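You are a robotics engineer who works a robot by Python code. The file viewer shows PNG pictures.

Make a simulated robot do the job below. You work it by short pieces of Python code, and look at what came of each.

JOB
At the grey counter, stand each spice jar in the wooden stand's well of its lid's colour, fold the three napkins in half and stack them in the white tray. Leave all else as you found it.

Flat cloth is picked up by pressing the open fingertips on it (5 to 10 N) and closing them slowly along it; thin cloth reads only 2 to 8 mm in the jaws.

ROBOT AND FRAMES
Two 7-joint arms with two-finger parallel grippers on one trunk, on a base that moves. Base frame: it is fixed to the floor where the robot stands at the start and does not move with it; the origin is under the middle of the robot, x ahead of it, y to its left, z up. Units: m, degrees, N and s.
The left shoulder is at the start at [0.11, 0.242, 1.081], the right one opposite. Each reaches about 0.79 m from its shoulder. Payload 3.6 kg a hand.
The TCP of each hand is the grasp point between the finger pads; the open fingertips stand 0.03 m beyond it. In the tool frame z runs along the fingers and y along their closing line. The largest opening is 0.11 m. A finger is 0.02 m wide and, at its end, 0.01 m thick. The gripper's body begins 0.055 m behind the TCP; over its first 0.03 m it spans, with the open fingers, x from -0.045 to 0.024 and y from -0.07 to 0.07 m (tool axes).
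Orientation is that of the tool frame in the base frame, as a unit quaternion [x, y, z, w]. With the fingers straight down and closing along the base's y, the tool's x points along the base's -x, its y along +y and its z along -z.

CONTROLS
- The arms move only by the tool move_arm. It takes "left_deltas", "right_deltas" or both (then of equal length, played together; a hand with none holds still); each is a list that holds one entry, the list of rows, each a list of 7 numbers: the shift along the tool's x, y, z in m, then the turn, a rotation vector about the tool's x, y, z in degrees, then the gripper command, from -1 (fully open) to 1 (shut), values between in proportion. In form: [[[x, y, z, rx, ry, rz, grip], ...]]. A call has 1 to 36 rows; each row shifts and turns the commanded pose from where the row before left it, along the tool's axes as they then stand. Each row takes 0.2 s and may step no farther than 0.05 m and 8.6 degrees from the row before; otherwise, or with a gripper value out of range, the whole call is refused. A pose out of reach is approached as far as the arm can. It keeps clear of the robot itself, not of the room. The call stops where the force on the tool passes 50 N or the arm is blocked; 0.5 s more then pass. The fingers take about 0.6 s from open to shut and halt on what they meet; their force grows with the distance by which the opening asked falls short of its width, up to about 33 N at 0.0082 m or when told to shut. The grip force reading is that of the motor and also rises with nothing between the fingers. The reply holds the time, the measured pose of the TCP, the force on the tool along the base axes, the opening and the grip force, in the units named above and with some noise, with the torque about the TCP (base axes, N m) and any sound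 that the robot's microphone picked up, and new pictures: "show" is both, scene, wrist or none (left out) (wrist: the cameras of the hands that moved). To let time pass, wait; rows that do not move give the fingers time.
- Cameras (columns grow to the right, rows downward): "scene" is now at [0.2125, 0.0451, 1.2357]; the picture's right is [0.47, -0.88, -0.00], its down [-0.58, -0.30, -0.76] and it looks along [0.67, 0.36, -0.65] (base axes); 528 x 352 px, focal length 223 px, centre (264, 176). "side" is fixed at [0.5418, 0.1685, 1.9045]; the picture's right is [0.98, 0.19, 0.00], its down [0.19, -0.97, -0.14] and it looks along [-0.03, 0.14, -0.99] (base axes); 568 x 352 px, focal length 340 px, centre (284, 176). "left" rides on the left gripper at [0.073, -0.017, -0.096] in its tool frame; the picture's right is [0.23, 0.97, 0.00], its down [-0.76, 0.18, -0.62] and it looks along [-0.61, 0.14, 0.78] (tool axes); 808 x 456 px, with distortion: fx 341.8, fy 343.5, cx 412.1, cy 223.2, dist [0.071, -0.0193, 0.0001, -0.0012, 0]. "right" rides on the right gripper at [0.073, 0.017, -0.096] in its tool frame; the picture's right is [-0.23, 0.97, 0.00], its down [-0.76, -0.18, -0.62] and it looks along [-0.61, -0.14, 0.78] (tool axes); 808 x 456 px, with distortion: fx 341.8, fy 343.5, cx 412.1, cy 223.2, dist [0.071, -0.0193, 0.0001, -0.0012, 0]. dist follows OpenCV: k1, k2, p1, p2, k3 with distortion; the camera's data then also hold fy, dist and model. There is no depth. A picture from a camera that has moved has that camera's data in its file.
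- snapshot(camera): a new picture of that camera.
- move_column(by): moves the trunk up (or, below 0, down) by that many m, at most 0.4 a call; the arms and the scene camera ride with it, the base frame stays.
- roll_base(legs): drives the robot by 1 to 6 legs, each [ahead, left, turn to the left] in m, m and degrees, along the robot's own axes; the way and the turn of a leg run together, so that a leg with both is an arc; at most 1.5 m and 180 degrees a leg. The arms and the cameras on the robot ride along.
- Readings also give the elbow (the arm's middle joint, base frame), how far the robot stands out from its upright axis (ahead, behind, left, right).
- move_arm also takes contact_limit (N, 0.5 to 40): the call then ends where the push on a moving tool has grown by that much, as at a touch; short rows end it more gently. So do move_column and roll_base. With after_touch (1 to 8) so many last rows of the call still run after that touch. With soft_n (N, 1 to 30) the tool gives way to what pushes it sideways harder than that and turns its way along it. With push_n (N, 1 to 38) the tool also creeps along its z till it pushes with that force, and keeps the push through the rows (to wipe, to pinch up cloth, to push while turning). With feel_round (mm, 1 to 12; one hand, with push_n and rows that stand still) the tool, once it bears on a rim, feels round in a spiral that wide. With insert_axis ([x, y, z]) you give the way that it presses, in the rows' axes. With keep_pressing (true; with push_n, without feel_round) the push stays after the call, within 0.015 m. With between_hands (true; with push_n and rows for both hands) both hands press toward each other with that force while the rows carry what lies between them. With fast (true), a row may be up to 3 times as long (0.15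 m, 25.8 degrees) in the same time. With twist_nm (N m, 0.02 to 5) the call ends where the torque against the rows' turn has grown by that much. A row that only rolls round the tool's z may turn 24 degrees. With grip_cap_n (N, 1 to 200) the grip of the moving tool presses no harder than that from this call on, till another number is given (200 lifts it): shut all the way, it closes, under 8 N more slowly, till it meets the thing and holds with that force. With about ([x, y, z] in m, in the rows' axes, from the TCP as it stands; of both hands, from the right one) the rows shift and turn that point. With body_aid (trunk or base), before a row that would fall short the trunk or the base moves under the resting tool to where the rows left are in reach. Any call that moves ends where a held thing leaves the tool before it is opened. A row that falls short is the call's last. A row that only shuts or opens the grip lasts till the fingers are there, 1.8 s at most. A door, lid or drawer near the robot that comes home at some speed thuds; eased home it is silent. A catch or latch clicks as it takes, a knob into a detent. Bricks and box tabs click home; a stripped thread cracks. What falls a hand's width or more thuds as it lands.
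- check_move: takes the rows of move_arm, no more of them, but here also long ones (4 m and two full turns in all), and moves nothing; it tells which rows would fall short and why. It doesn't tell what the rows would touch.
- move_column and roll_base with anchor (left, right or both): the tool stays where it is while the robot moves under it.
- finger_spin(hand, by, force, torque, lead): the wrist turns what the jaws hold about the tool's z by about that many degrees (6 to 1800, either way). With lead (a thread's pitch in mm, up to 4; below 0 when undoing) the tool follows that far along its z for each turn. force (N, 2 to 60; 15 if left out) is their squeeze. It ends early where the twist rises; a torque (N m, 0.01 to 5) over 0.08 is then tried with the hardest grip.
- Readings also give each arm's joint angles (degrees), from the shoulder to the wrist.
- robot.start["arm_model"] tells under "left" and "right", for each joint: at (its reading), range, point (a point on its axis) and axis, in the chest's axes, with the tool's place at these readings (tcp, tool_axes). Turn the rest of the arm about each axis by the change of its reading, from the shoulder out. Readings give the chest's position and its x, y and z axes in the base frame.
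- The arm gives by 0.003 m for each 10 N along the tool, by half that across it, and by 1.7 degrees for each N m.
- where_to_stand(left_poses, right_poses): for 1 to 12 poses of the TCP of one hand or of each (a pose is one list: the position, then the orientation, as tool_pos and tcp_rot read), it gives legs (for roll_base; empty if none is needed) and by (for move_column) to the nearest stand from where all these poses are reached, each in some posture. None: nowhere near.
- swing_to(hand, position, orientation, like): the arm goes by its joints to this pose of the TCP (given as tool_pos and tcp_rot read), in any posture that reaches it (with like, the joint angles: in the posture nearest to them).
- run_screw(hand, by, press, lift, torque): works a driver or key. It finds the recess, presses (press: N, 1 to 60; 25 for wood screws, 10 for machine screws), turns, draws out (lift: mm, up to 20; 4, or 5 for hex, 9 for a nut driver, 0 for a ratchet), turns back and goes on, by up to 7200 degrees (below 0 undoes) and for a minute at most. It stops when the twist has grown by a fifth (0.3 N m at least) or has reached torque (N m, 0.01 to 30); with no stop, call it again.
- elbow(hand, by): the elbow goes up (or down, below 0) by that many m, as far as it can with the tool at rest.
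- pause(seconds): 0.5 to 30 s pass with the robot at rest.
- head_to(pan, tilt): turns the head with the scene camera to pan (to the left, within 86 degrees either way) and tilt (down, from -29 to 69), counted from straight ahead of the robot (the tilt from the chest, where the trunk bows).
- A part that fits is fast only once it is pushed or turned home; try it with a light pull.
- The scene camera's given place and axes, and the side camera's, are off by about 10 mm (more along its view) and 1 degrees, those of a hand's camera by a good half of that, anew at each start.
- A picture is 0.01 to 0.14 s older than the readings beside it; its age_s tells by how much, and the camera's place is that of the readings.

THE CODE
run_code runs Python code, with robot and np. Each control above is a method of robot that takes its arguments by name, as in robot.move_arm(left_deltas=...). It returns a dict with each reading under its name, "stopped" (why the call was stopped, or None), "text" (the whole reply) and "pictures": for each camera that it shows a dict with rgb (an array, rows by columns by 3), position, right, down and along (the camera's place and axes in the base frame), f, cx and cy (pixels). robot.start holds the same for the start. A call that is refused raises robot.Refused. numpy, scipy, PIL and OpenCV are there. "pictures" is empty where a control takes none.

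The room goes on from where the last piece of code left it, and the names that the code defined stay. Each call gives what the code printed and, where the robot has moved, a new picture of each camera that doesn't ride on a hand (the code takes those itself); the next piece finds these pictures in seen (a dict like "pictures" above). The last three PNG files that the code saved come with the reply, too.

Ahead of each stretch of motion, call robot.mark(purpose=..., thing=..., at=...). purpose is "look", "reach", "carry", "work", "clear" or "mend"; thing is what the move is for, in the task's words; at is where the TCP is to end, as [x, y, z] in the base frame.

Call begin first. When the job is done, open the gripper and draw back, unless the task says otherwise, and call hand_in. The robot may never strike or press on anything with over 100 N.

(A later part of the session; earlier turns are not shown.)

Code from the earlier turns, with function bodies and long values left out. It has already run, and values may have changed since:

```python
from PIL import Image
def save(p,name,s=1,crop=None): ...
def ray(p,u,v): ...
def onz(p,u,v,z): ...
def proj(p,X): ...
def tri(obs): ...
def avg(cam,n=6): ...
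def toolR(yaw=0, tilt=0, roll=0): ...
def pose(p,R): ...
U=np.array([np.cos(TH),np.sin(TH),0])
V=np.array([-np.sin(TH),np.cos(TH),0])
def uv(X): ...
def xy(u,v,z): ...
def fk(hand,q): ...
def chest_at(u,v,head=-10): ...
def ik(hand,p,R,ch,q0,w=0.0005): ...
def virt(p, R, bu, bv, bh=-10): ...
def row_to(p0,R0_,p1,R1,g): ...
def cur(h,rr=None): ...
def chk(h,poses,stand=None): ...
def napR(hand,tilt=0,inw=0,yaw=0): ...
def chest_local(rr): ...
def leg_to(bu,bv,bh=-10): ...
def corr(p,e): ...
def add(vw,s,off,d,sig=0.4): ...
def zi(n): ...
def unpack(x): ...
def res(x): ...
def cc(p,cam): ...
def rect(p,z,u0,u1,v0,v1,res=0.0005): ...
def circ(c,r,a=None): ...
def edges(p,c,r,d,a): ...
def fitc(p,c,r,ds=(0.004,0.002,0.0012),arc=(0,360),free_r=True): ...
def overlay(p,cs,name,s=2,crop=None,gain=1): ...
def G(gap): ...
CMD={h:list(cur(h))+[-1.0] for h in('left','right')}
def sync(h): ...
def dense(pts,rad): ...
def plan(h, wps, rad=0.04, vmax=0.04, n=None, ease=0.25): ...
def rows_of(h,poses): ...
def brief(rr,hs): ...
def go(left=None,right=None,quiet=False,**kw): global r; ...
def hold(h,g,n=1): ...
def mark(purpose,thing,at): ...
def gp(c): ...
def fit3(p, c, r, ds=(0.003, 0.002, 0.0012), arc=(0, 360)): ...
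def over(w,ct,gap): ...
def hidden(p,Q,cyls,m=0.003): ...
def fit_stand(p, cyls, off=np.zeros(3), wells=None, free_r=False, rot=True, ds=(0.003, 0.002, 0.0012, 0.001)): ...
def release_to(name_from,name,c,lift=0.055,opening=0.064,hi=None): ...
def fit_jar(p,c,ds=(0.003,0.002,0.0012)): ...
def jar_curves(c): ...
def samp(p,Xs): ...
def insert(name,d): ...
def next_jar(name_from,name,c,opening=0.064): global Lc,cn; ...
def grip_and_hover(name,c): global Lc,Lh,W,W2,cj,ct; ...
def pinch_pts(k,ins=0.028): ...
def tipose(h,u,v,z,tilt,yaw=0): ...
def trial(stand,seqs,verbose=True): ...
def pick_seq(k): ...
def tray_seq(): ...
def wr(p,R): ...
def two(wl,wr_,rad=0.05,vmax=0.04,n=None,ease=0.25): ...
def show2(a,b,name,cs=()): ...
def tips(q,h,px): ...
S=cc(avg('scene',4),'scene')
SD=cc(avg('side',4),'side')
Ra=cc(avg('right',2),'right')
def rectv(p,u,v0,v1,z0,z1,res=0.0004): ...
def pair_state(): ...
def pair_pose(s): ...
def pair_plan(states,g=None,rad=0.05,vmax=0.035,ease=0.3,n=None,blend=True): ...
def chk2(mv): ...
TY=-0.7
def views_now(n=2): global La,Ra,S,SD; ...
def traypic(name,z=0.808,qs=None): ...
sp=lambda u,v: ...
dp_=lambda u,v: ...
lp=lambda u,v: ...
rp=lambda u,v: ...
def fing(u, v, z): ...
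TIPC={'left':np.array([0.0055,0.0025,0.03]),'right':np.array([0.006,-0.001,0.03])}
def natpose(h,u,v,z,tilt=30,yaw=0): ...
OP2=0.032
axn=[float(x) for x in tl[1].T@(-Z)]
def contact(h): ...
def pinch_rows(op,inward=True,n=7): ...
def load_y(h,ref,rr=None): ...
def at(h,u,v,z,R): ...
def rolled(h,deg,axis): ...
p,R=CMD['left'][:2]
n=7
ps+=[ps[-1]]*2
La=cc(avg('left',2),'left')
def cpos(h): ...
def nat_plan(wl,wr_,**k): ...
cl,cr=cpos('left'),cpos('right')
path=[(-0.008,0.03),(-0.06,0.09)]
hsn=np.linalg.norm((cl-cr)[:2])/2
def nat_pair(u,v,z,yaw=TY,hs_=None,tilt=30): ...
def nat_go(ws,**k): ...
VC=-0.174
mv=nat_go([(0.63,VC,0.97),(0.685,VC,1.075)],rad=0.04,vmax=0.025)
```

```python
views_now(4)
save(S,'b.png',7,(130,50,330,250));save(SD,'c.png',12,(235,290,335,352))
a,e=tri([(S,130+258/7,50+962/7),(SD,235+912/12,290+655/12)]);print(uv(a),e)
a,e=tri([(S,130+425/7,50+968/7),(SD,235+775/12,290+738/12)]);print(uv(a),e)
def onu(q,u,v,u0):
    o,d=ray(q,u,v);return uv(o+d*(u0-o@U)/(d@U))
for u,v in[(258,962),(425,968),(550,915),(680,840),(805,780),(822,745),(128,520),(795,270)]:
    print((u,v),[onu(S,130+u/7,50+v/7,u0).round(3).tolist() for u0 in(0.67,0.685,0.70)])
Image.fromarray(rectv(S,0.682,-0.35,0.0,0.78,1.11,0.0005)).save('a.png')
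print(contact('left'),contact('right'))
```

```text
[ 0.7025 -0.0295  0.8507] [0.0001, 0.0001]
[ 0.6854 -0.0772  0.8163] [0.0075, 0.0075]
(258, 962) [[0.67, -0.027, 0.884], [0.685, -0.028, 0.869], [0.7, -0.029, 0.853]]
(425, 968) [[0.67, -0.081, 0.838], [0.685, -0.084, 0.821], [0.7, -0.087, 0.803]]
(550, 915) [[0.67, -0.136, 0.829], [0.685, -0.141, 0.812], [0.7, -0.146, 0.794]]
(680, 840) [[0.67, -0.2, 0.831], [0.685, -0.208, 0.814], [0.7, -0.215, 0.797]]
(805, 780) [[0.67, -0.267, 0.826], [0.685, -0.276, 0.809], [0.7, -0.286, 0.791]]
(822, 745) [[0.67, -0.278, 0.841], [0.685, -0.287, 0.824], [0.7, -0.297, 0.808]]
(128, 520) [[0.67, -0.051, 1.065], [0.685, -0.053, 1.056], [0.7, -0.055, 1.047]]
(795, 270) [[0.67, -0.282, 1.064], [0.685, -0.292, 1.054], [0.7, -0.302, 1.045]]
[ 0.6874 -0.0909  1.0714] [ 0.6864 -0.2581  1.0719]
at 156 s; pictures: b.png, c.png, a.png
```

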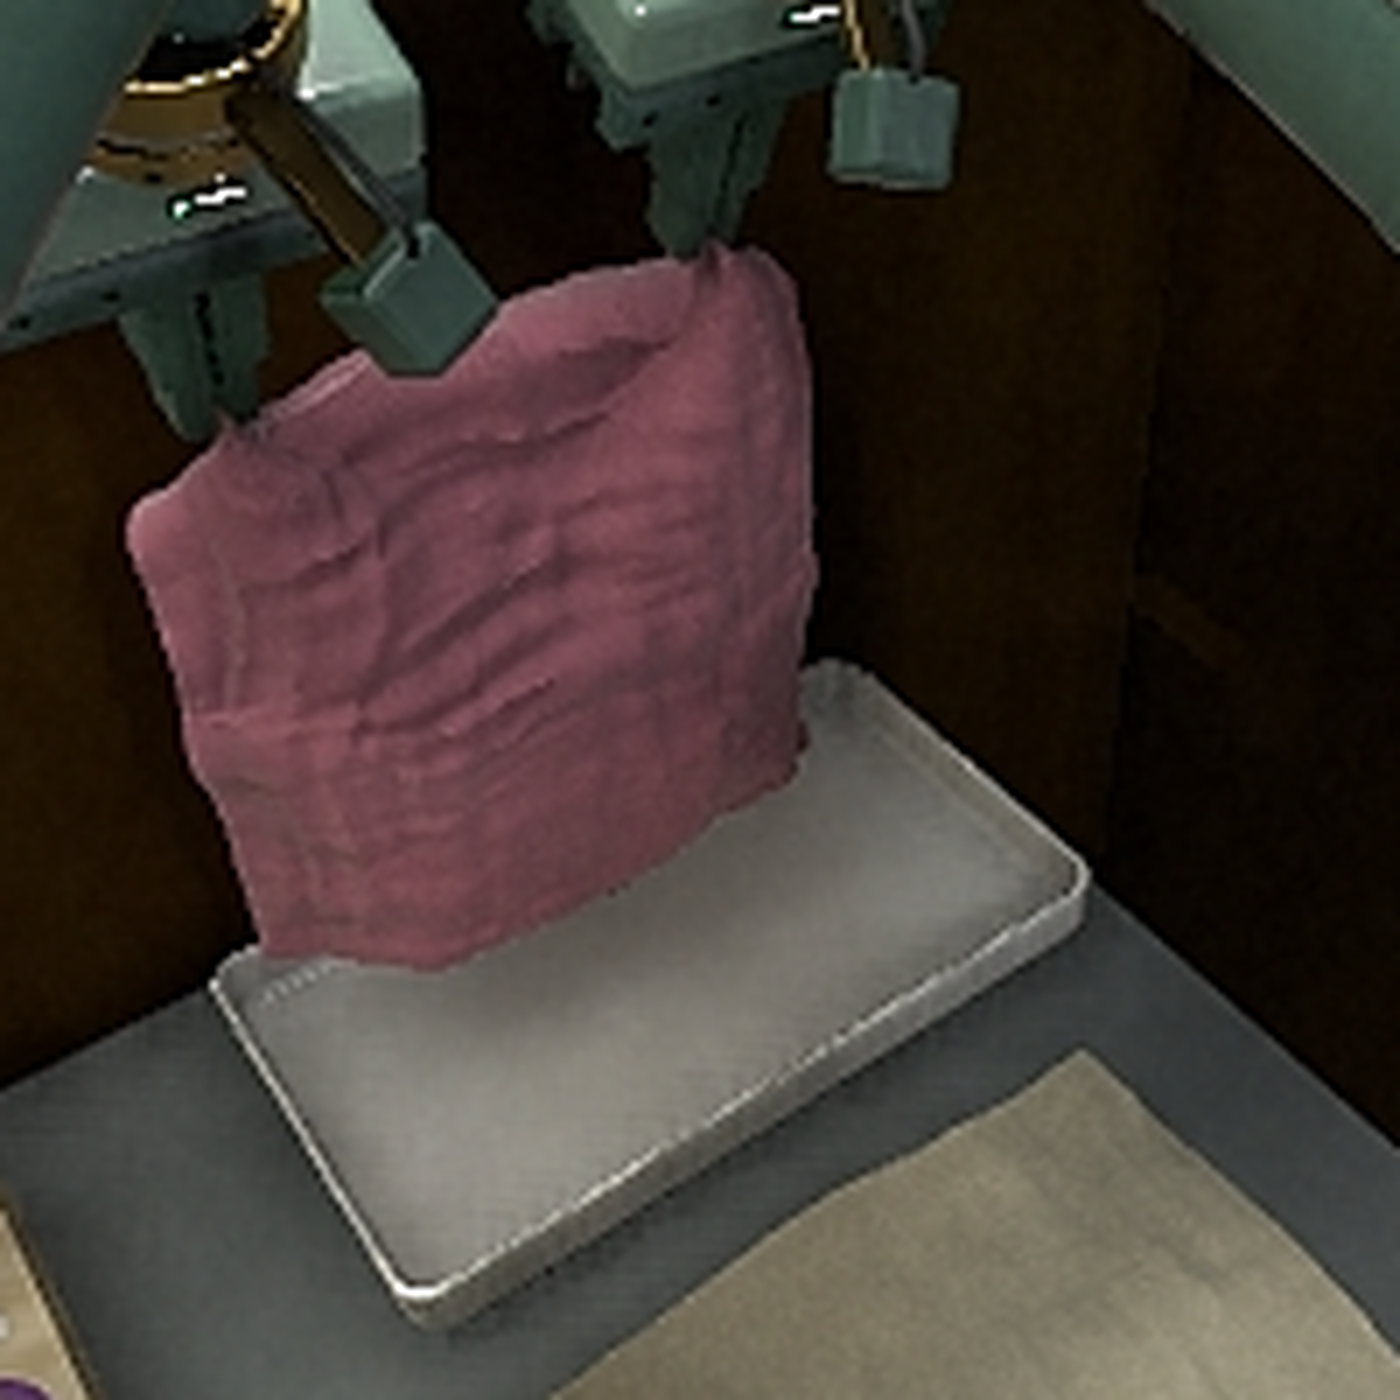

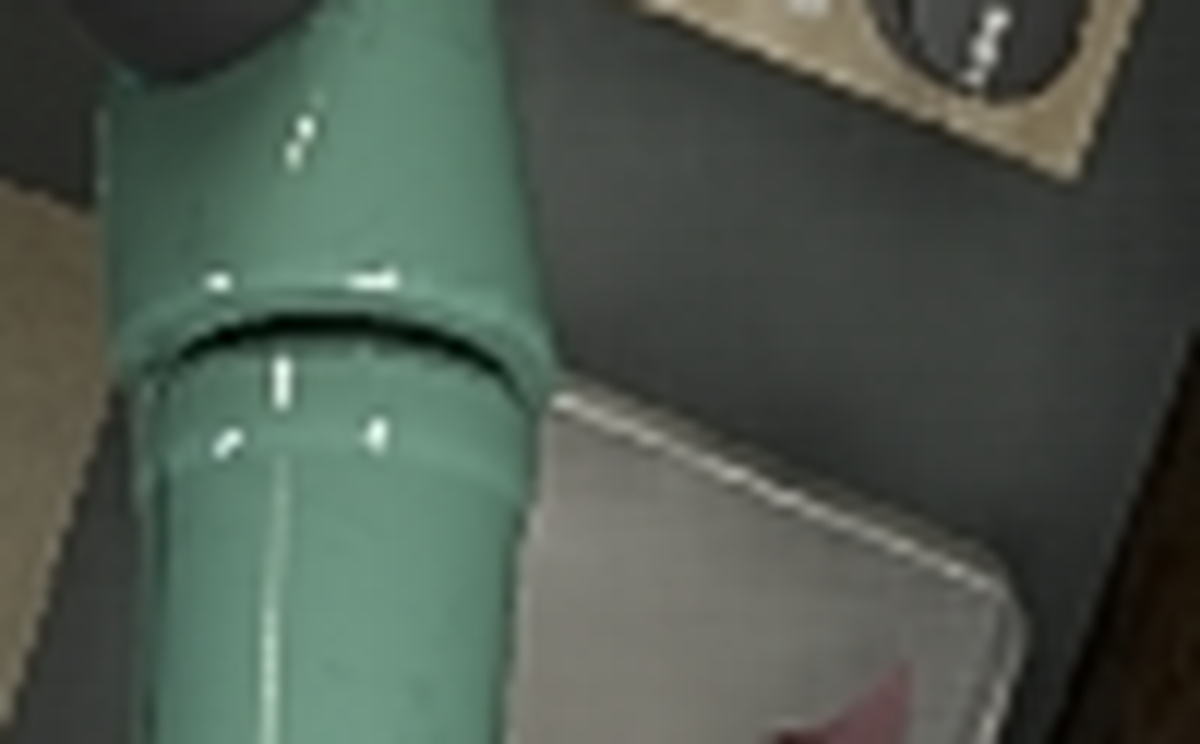

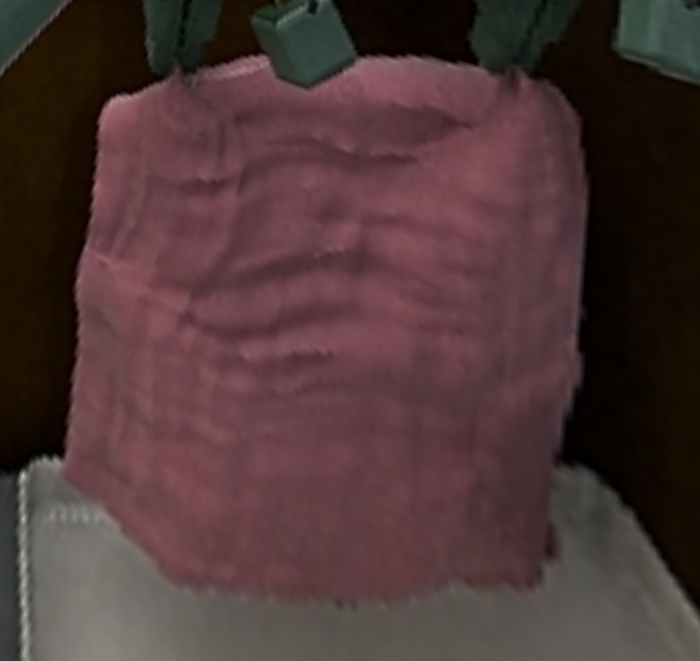

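```python
VC=-0.178
mv=nat_go([(0.708,VC,1.068),(0.695,VC,1.050),(0.665,VC,1.028),(0.60,VC,0.965),(0.574,VC,0.938)],rad=0.012,vmax=0.016,ease=0.15);print(len(mv['left']),chk2(mv))
mark('mend','pink napkin',mv['left'][-1][0])
go(**mv)
views_now(3);show2(La,Ra,'a.png');save(S,'b.png',8,(140,90,320,260));traypic('c.png',0.807)
```

```text
16 every row is in reach
t 159.5 stopped: None
  left uvz [ 0.5659 -0.097   0.9632] err [ 0.0012 -0.0005 -0.0035] 0.3 F [0.2, -0.2, 0.3] gap 0.0022 gf 3.0 elb [0.475 0.177 1.032] q [66, -4, -65, 90, 82, -147, 142]
  right uvz [ 0.5645 -0.2611  0.9645] err [ 0.0013 -0.0004 -0.0025] 0.5 F [0.0, 0.0, 0.6] gap 0.0019 gf 33.3 elb [ 0.237 -0.41   1.045] q [59, 43, -49, 111, 81, -103, 69]
  ! left joints allow a turn about the tool's z of: [310.0, -50.0]
  ! right joints allow a turn about the tool's z of: [100.0, -240.0]
at 160 s; pictures: scene, side, a.png, b.png, c.png
```

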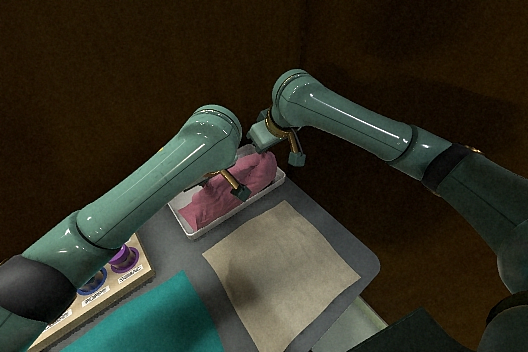

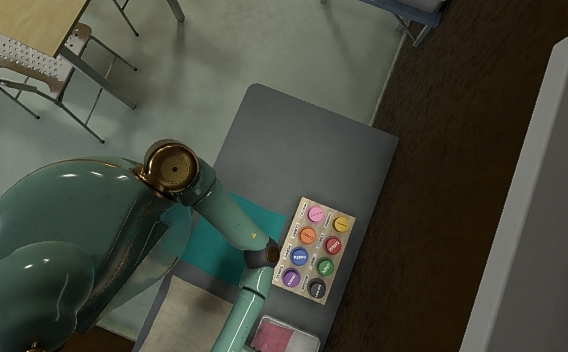

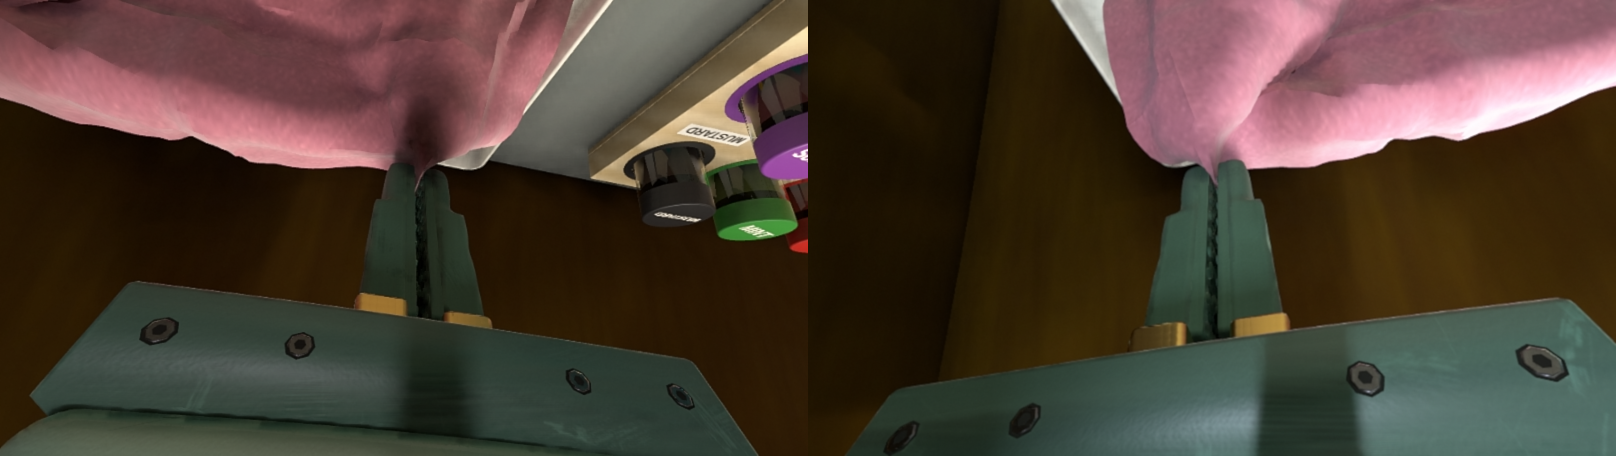

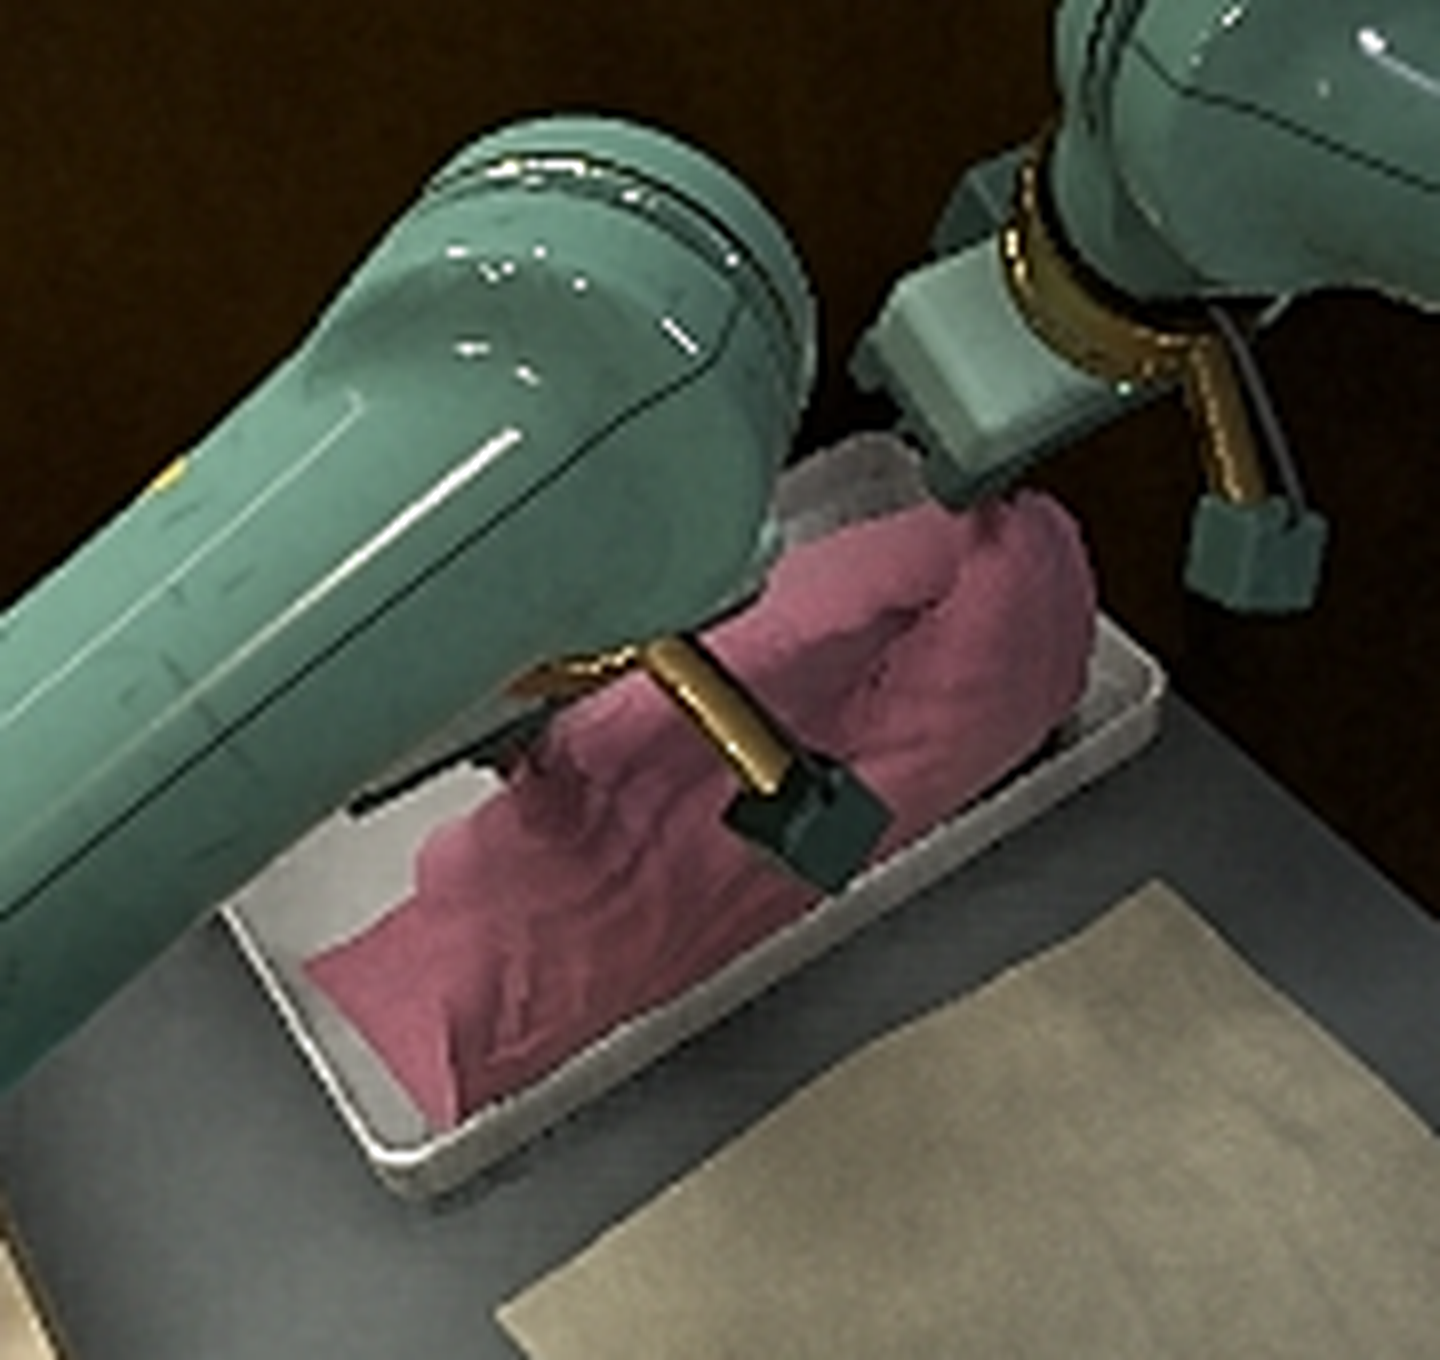

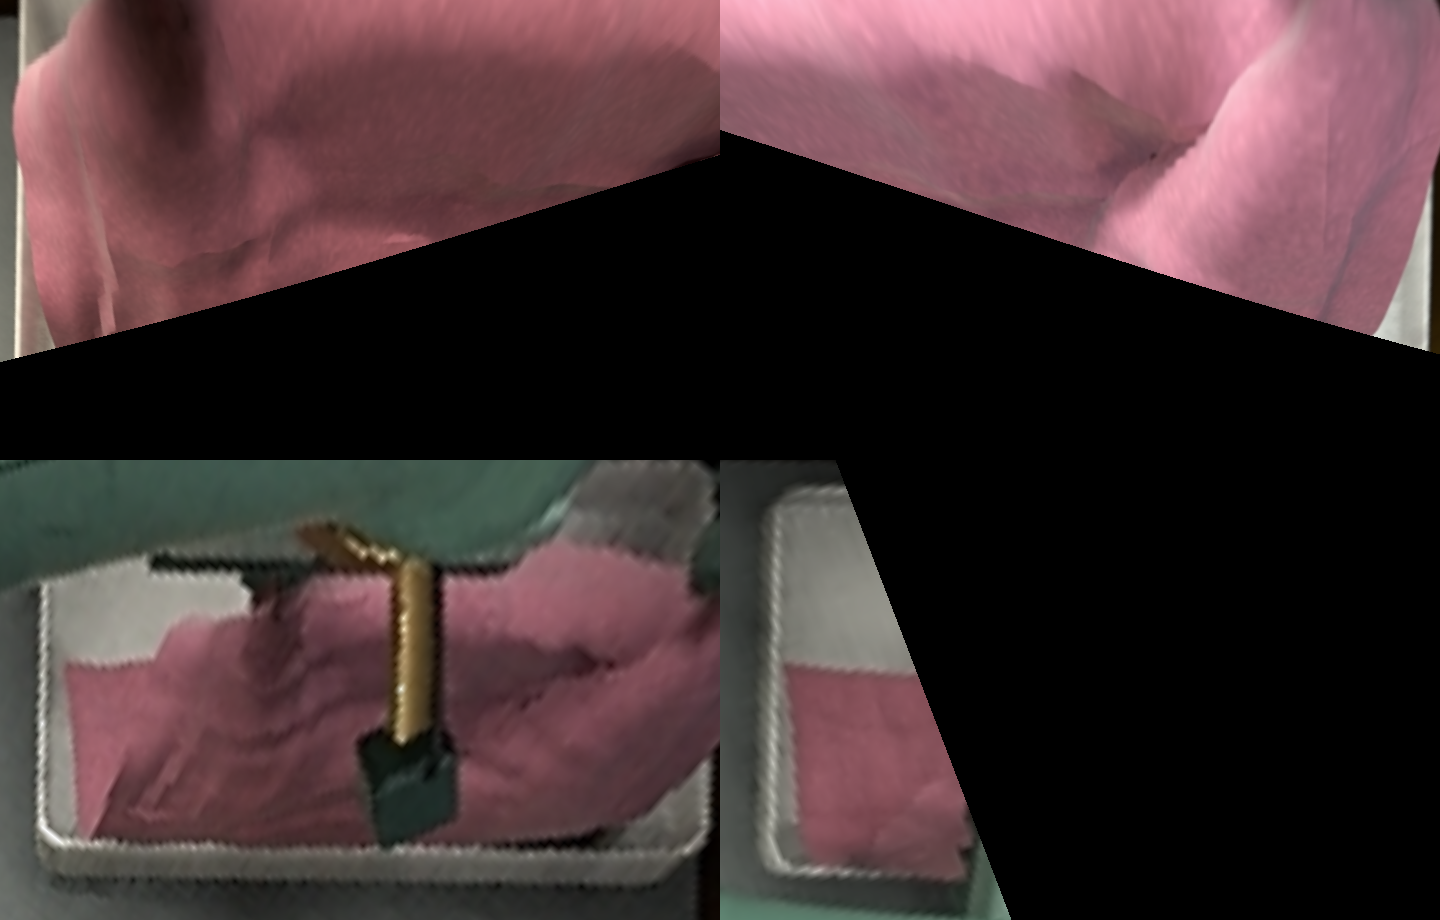

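```python
def nat_pair(u,v,z,dz=0,yaw=TY,hs_=None,tilt=30):
    hs_=hs_ or hsn;a=np.radians(yaw);R=toolR(-10+yaw,tilt)
    return [u-hs_*np.sin(a),v+hs_*np.cos(a),z-dz/2,R],[u+hs_*np.sin(a),v-hs_*np.cos(a),z+dz/2,R]
VC=-0.176
mv=nat_go([(0.665,VC,1.035,0.01),(0.712,VC,1.045,0.01),(0.712,VC,1.022,0.01),(0.67,VC,0.985,0.01)],rad=0.015,vmax=0.02,ease=0.15);print(len(mv['left']),chk2(mv))
mark('mend','pink napkin',mv['left'][-1][0])
go(**mv)
views_now(3);save(S,'b.png',8,(140,90,320,260));traypic('c.png',0.807)
```

```text
16 every row is in reach
t 163.3 stopped: None
  left uvz [ 0.6618 -0.0948  1.0048] err [ 0.0011 -0.0003 -0.0039] 0.2 F [0.0, -0.5, 0.1] gap 0.0022 gf 3.2 elb [0.496 0.171 1.076] q [75, -4, -58, 74, 73, -131, 117]
  right uvz [ 0.6605 -0.2594  1.0157] err [ 0.0013 -0.0006 -0.0033] 0.4 F [0.1, 0.2, 0.2] gap 0.0019 gf 32.6 elb [ 0.317 -0.365  1.08 ] q [73, 29, -50, 87, 83, -105, 60]
  ! left joints allow a turn about the tool's z of: [290.0, -80.0]
  ! right joints allow a turn about the tool's z of: [110.0, -230.0]
at 164 s; pictures: scene, side, b.png, c.png
```

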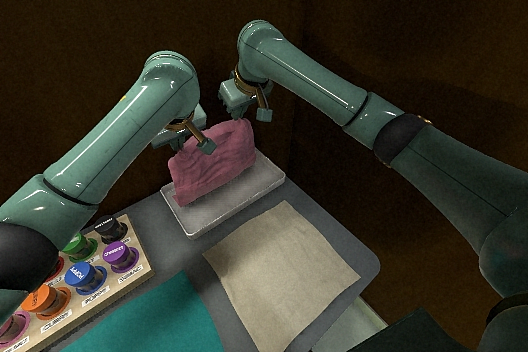

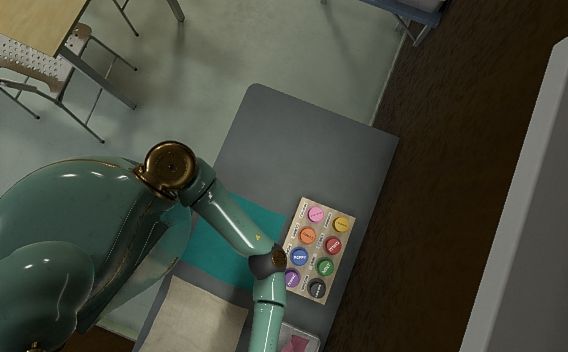

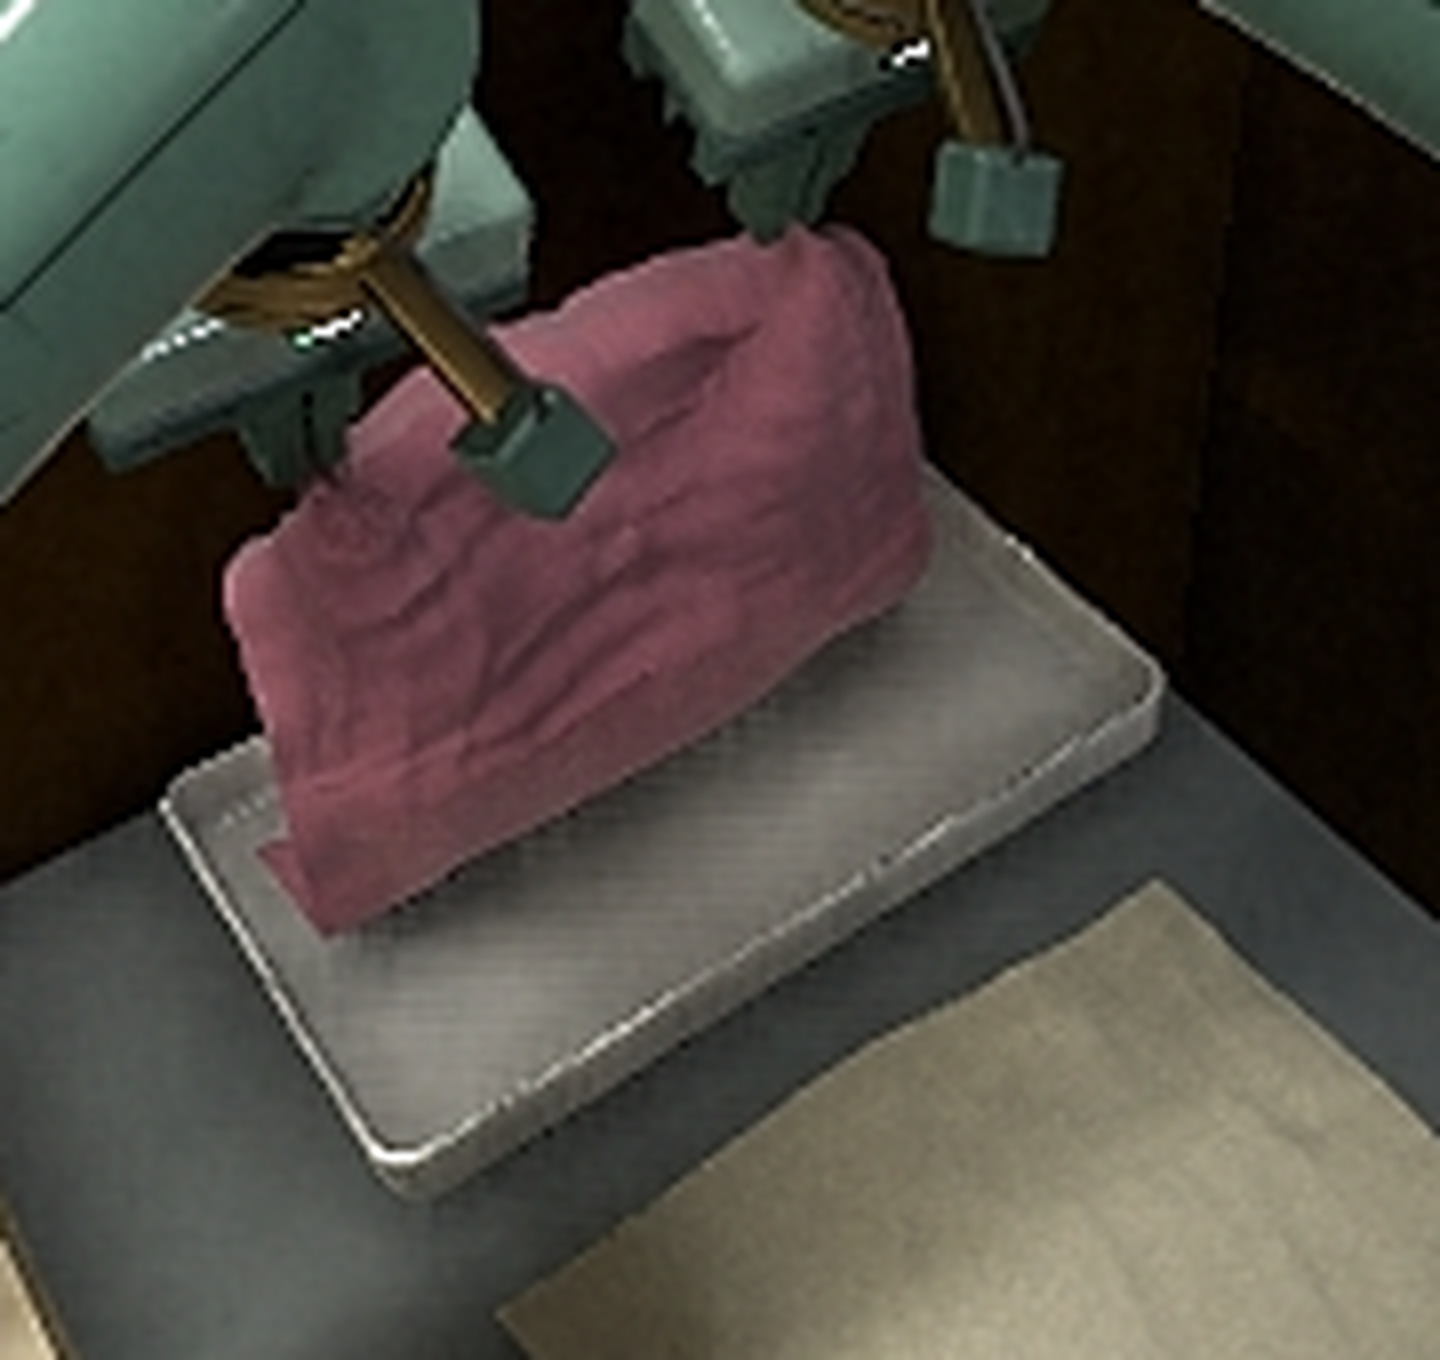

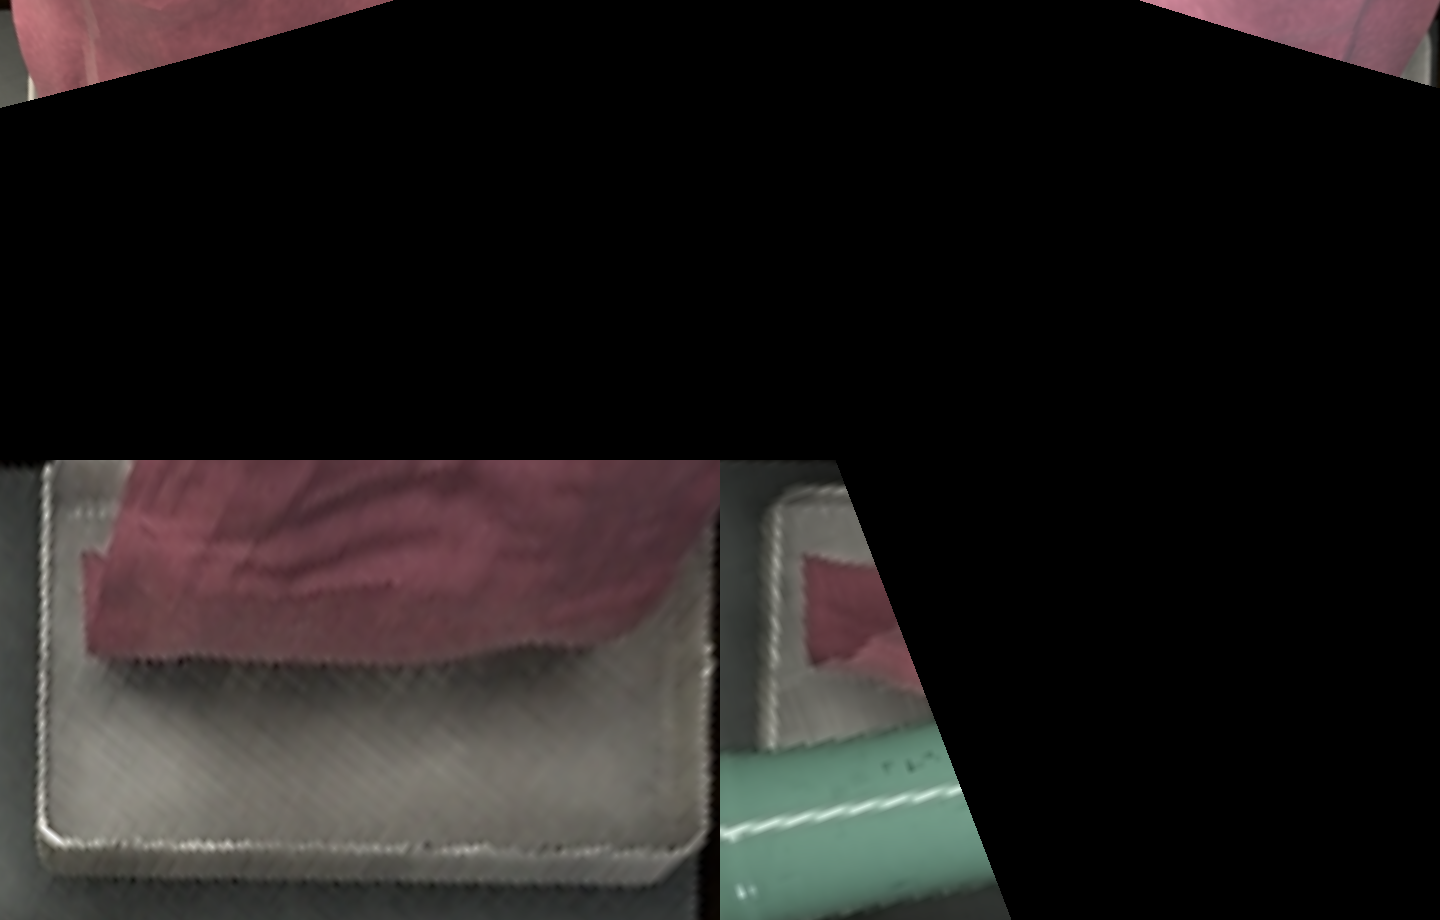

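```python
VC=-0.172
mv=nat_go([(0.597,VC,0.914,0.008),(0.615,VC,0.899,0.005),(0.65,VC,0.865,0.002),(0.673,VC,0.836,0.0)],rad=0.006,vmax=0.016,ease=0.15);print(len(mv['left']),chk2(mv))
print([uv(p).round(3).tolist() for p,R,g in mv['left']])
mark('mend','pink napkin',mv['left'][-1][0])
go(**mv)
views_now(3);show2(La,Ra,'a.png');save(S,'b.png',8,(140,90,320,260));traypic('c.png',0.809)
```

```text
16 every row is in reach
[[0.658, -0.094, 1.006], [0.65, -0.094, 0.998], [0.639, -0.093, 0.988], [0.629, -0.093, 0.978], [0.618, -0.092, 0.968], [0.608, -0.092, 0.958], [0.597, -0.091, 0.948], [0.591, -0.091, 0.937], [0.603, -0.091, 0.928], [0.614, -0.091, 0.918], [0.624, -0.091, 0.908], [0.635, -0.091, 0.898], [0.645, -0.091, 0.888], [0.654, -0.091, 0.876], [0.661, -0.091, 0.868], [0.664, -0.091, 0.865]]
t 167.9 stopped: None
  left uvz [ 0.6645 -0.0916  0.8608] err [ 0.0007 -0.0011 -0.0039] 0.3 F [0.0, 0.0, 0.2] gap 0.0022 gf 4.0 elb [0.477 0.184 1.028] q [66, -3, -69, 64, 55, -103, 108]
  right uvz [ 0.6628 -0.2546  0.8616] err [ 0.0006  0.0001 -0.0034] 0.5 F [-0.4, 0.1, 1.0] gap 0.0019 gf 33.3 elb [ 0.293 -0.341  1.011] q [58, 26, -52, 78, 63, -82, 48]
  ! left joints allow a turn about the tool's z of: [290.0, -90.0]
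  ! right joints allow a turn about the tool's z of: [170.0, -230.0]
at 168 s; pictures: scene, side, a.png, b.png, c.png
```

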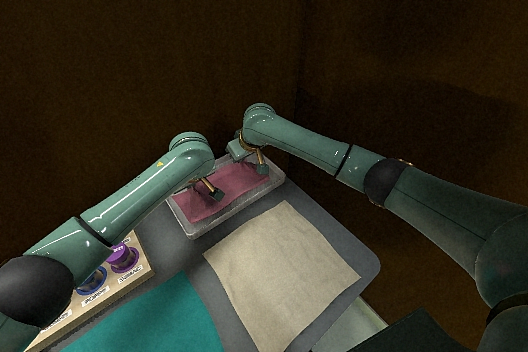

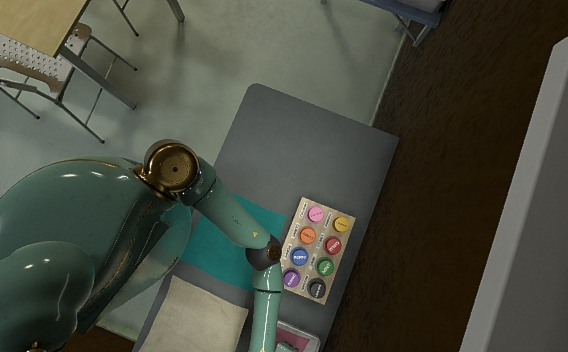

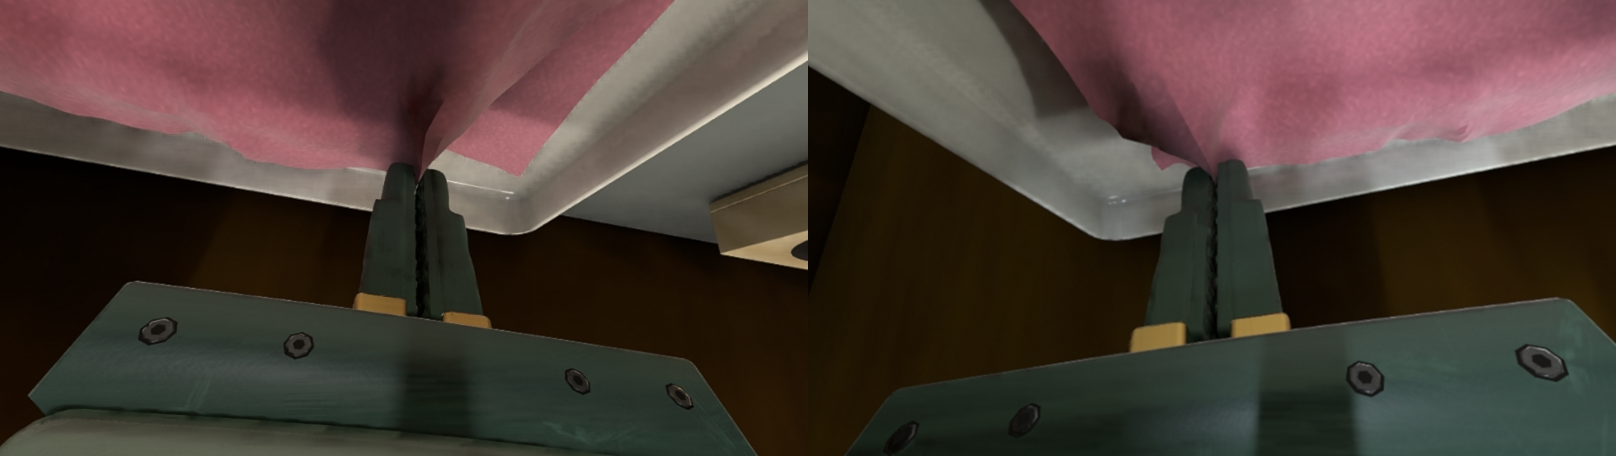

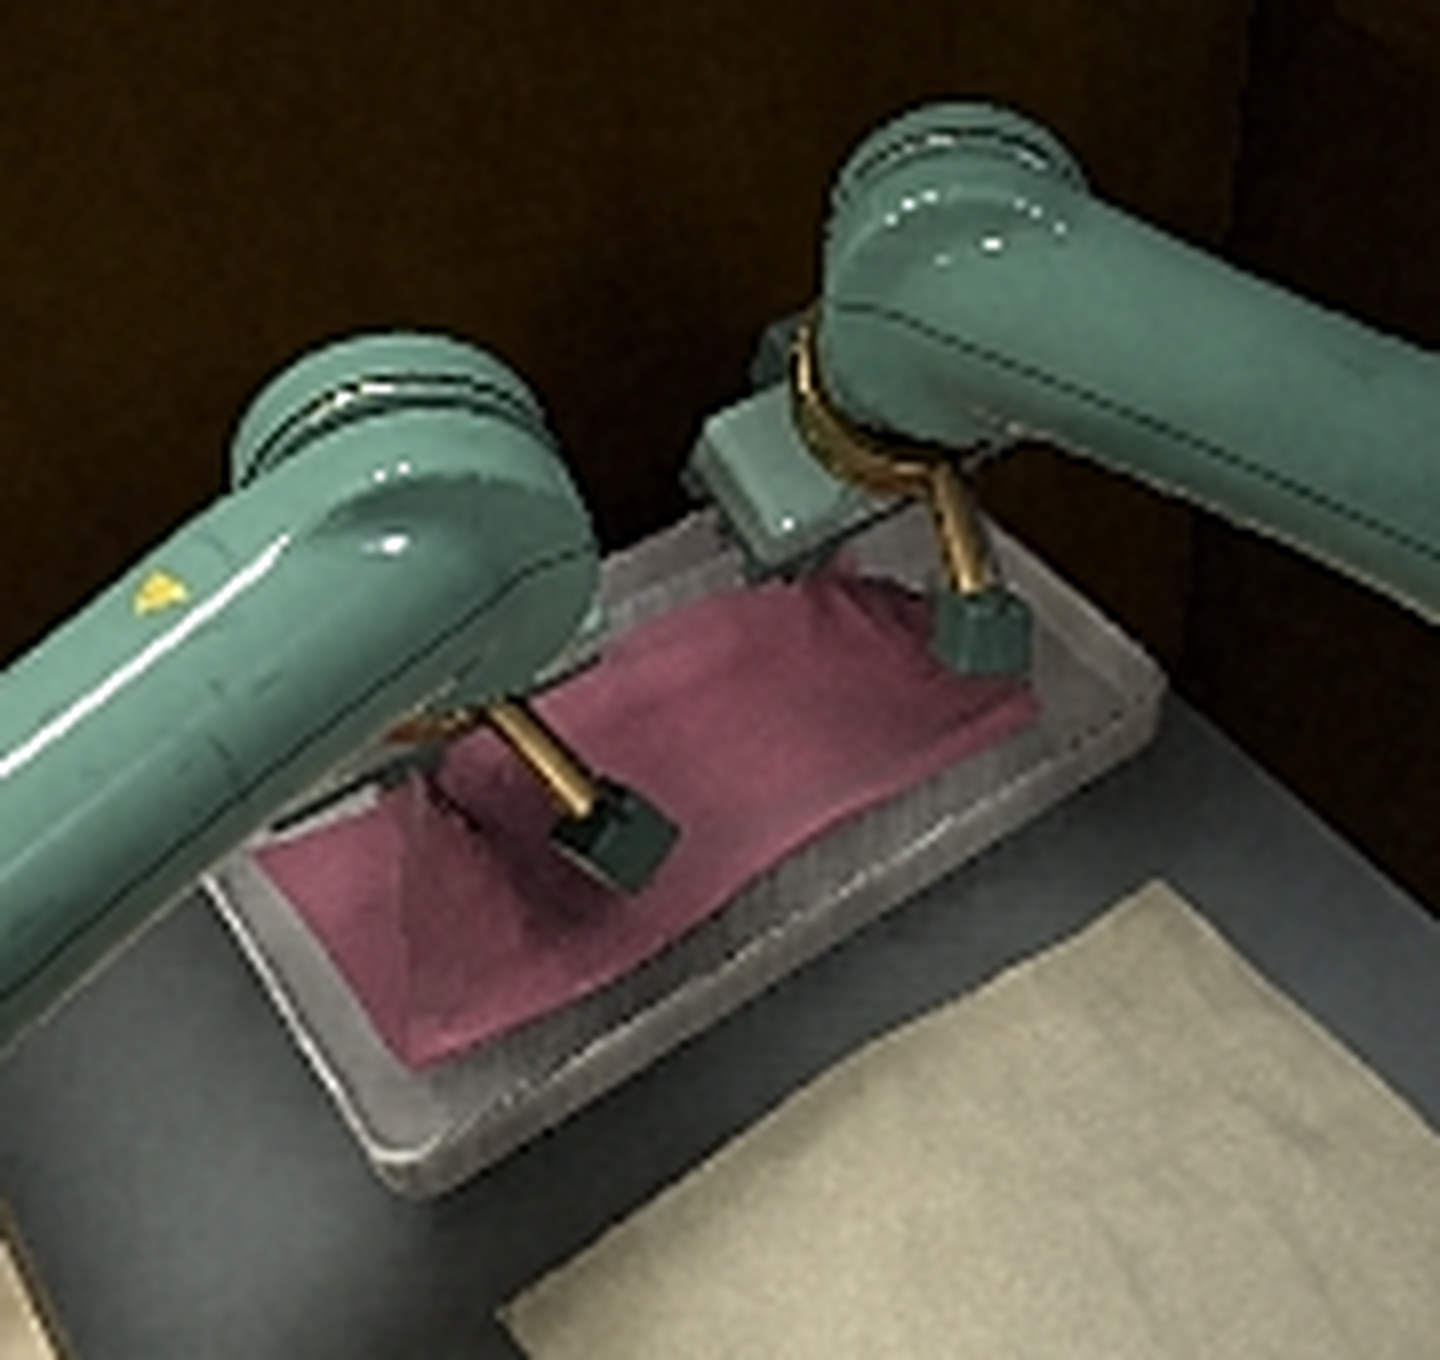

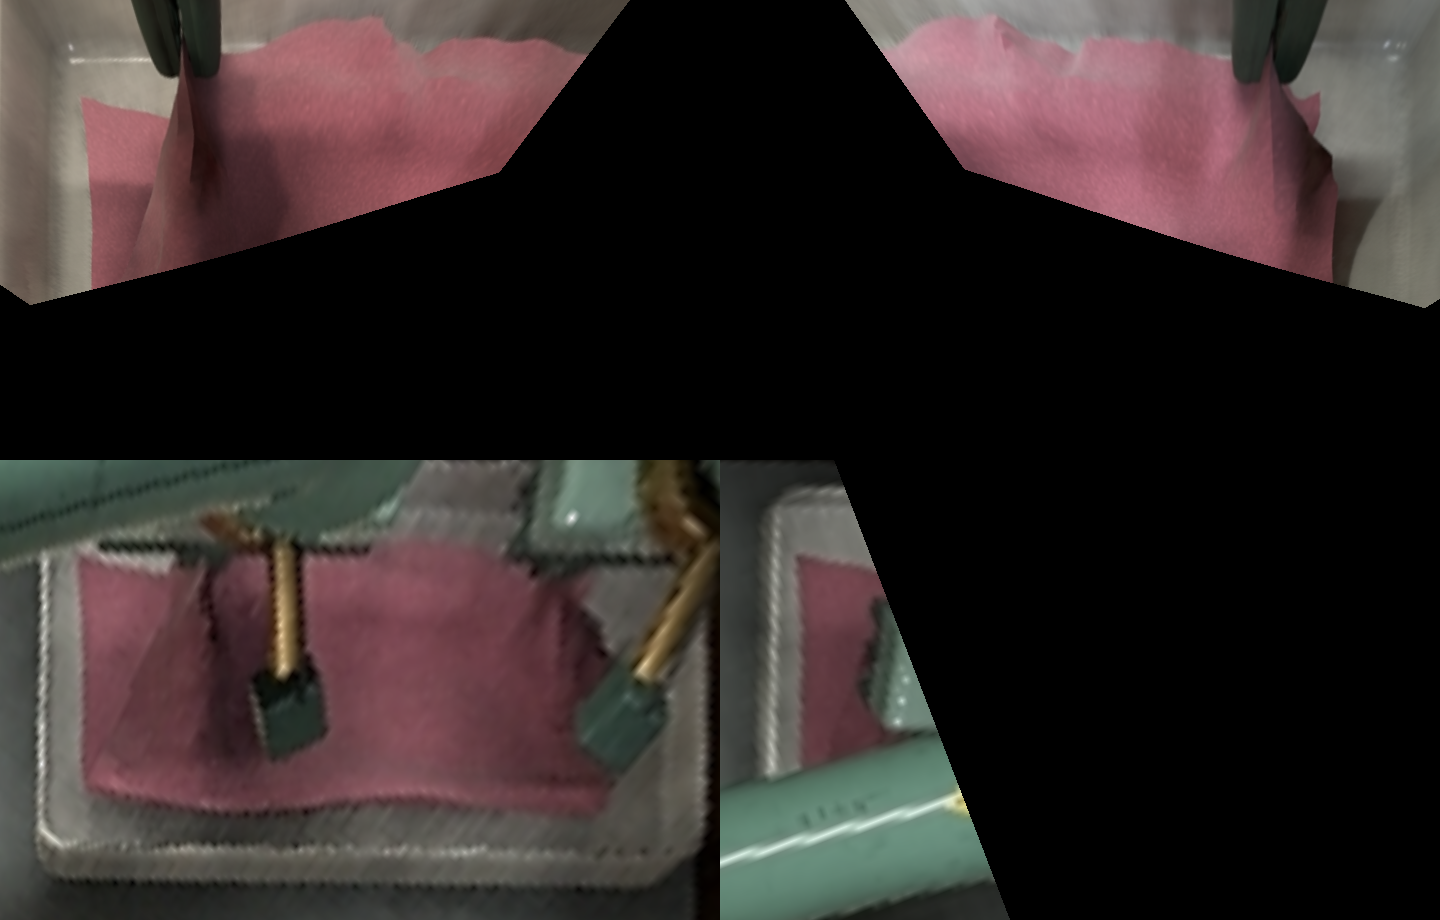

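```python
views_now(4)
overlay(La,[],'a.png',5,(330,20,620,230),1.5);overlay(Ra,[],'b.png',5,(230,20,520,230),1.5)
print(contact('left'),contact('right'))
```

```text
[ 0.6746 -0.0892  0.832 ] [ 0.6724 -0.2555  0.8326]
at 168 s; pictures: a.png, b.png
```

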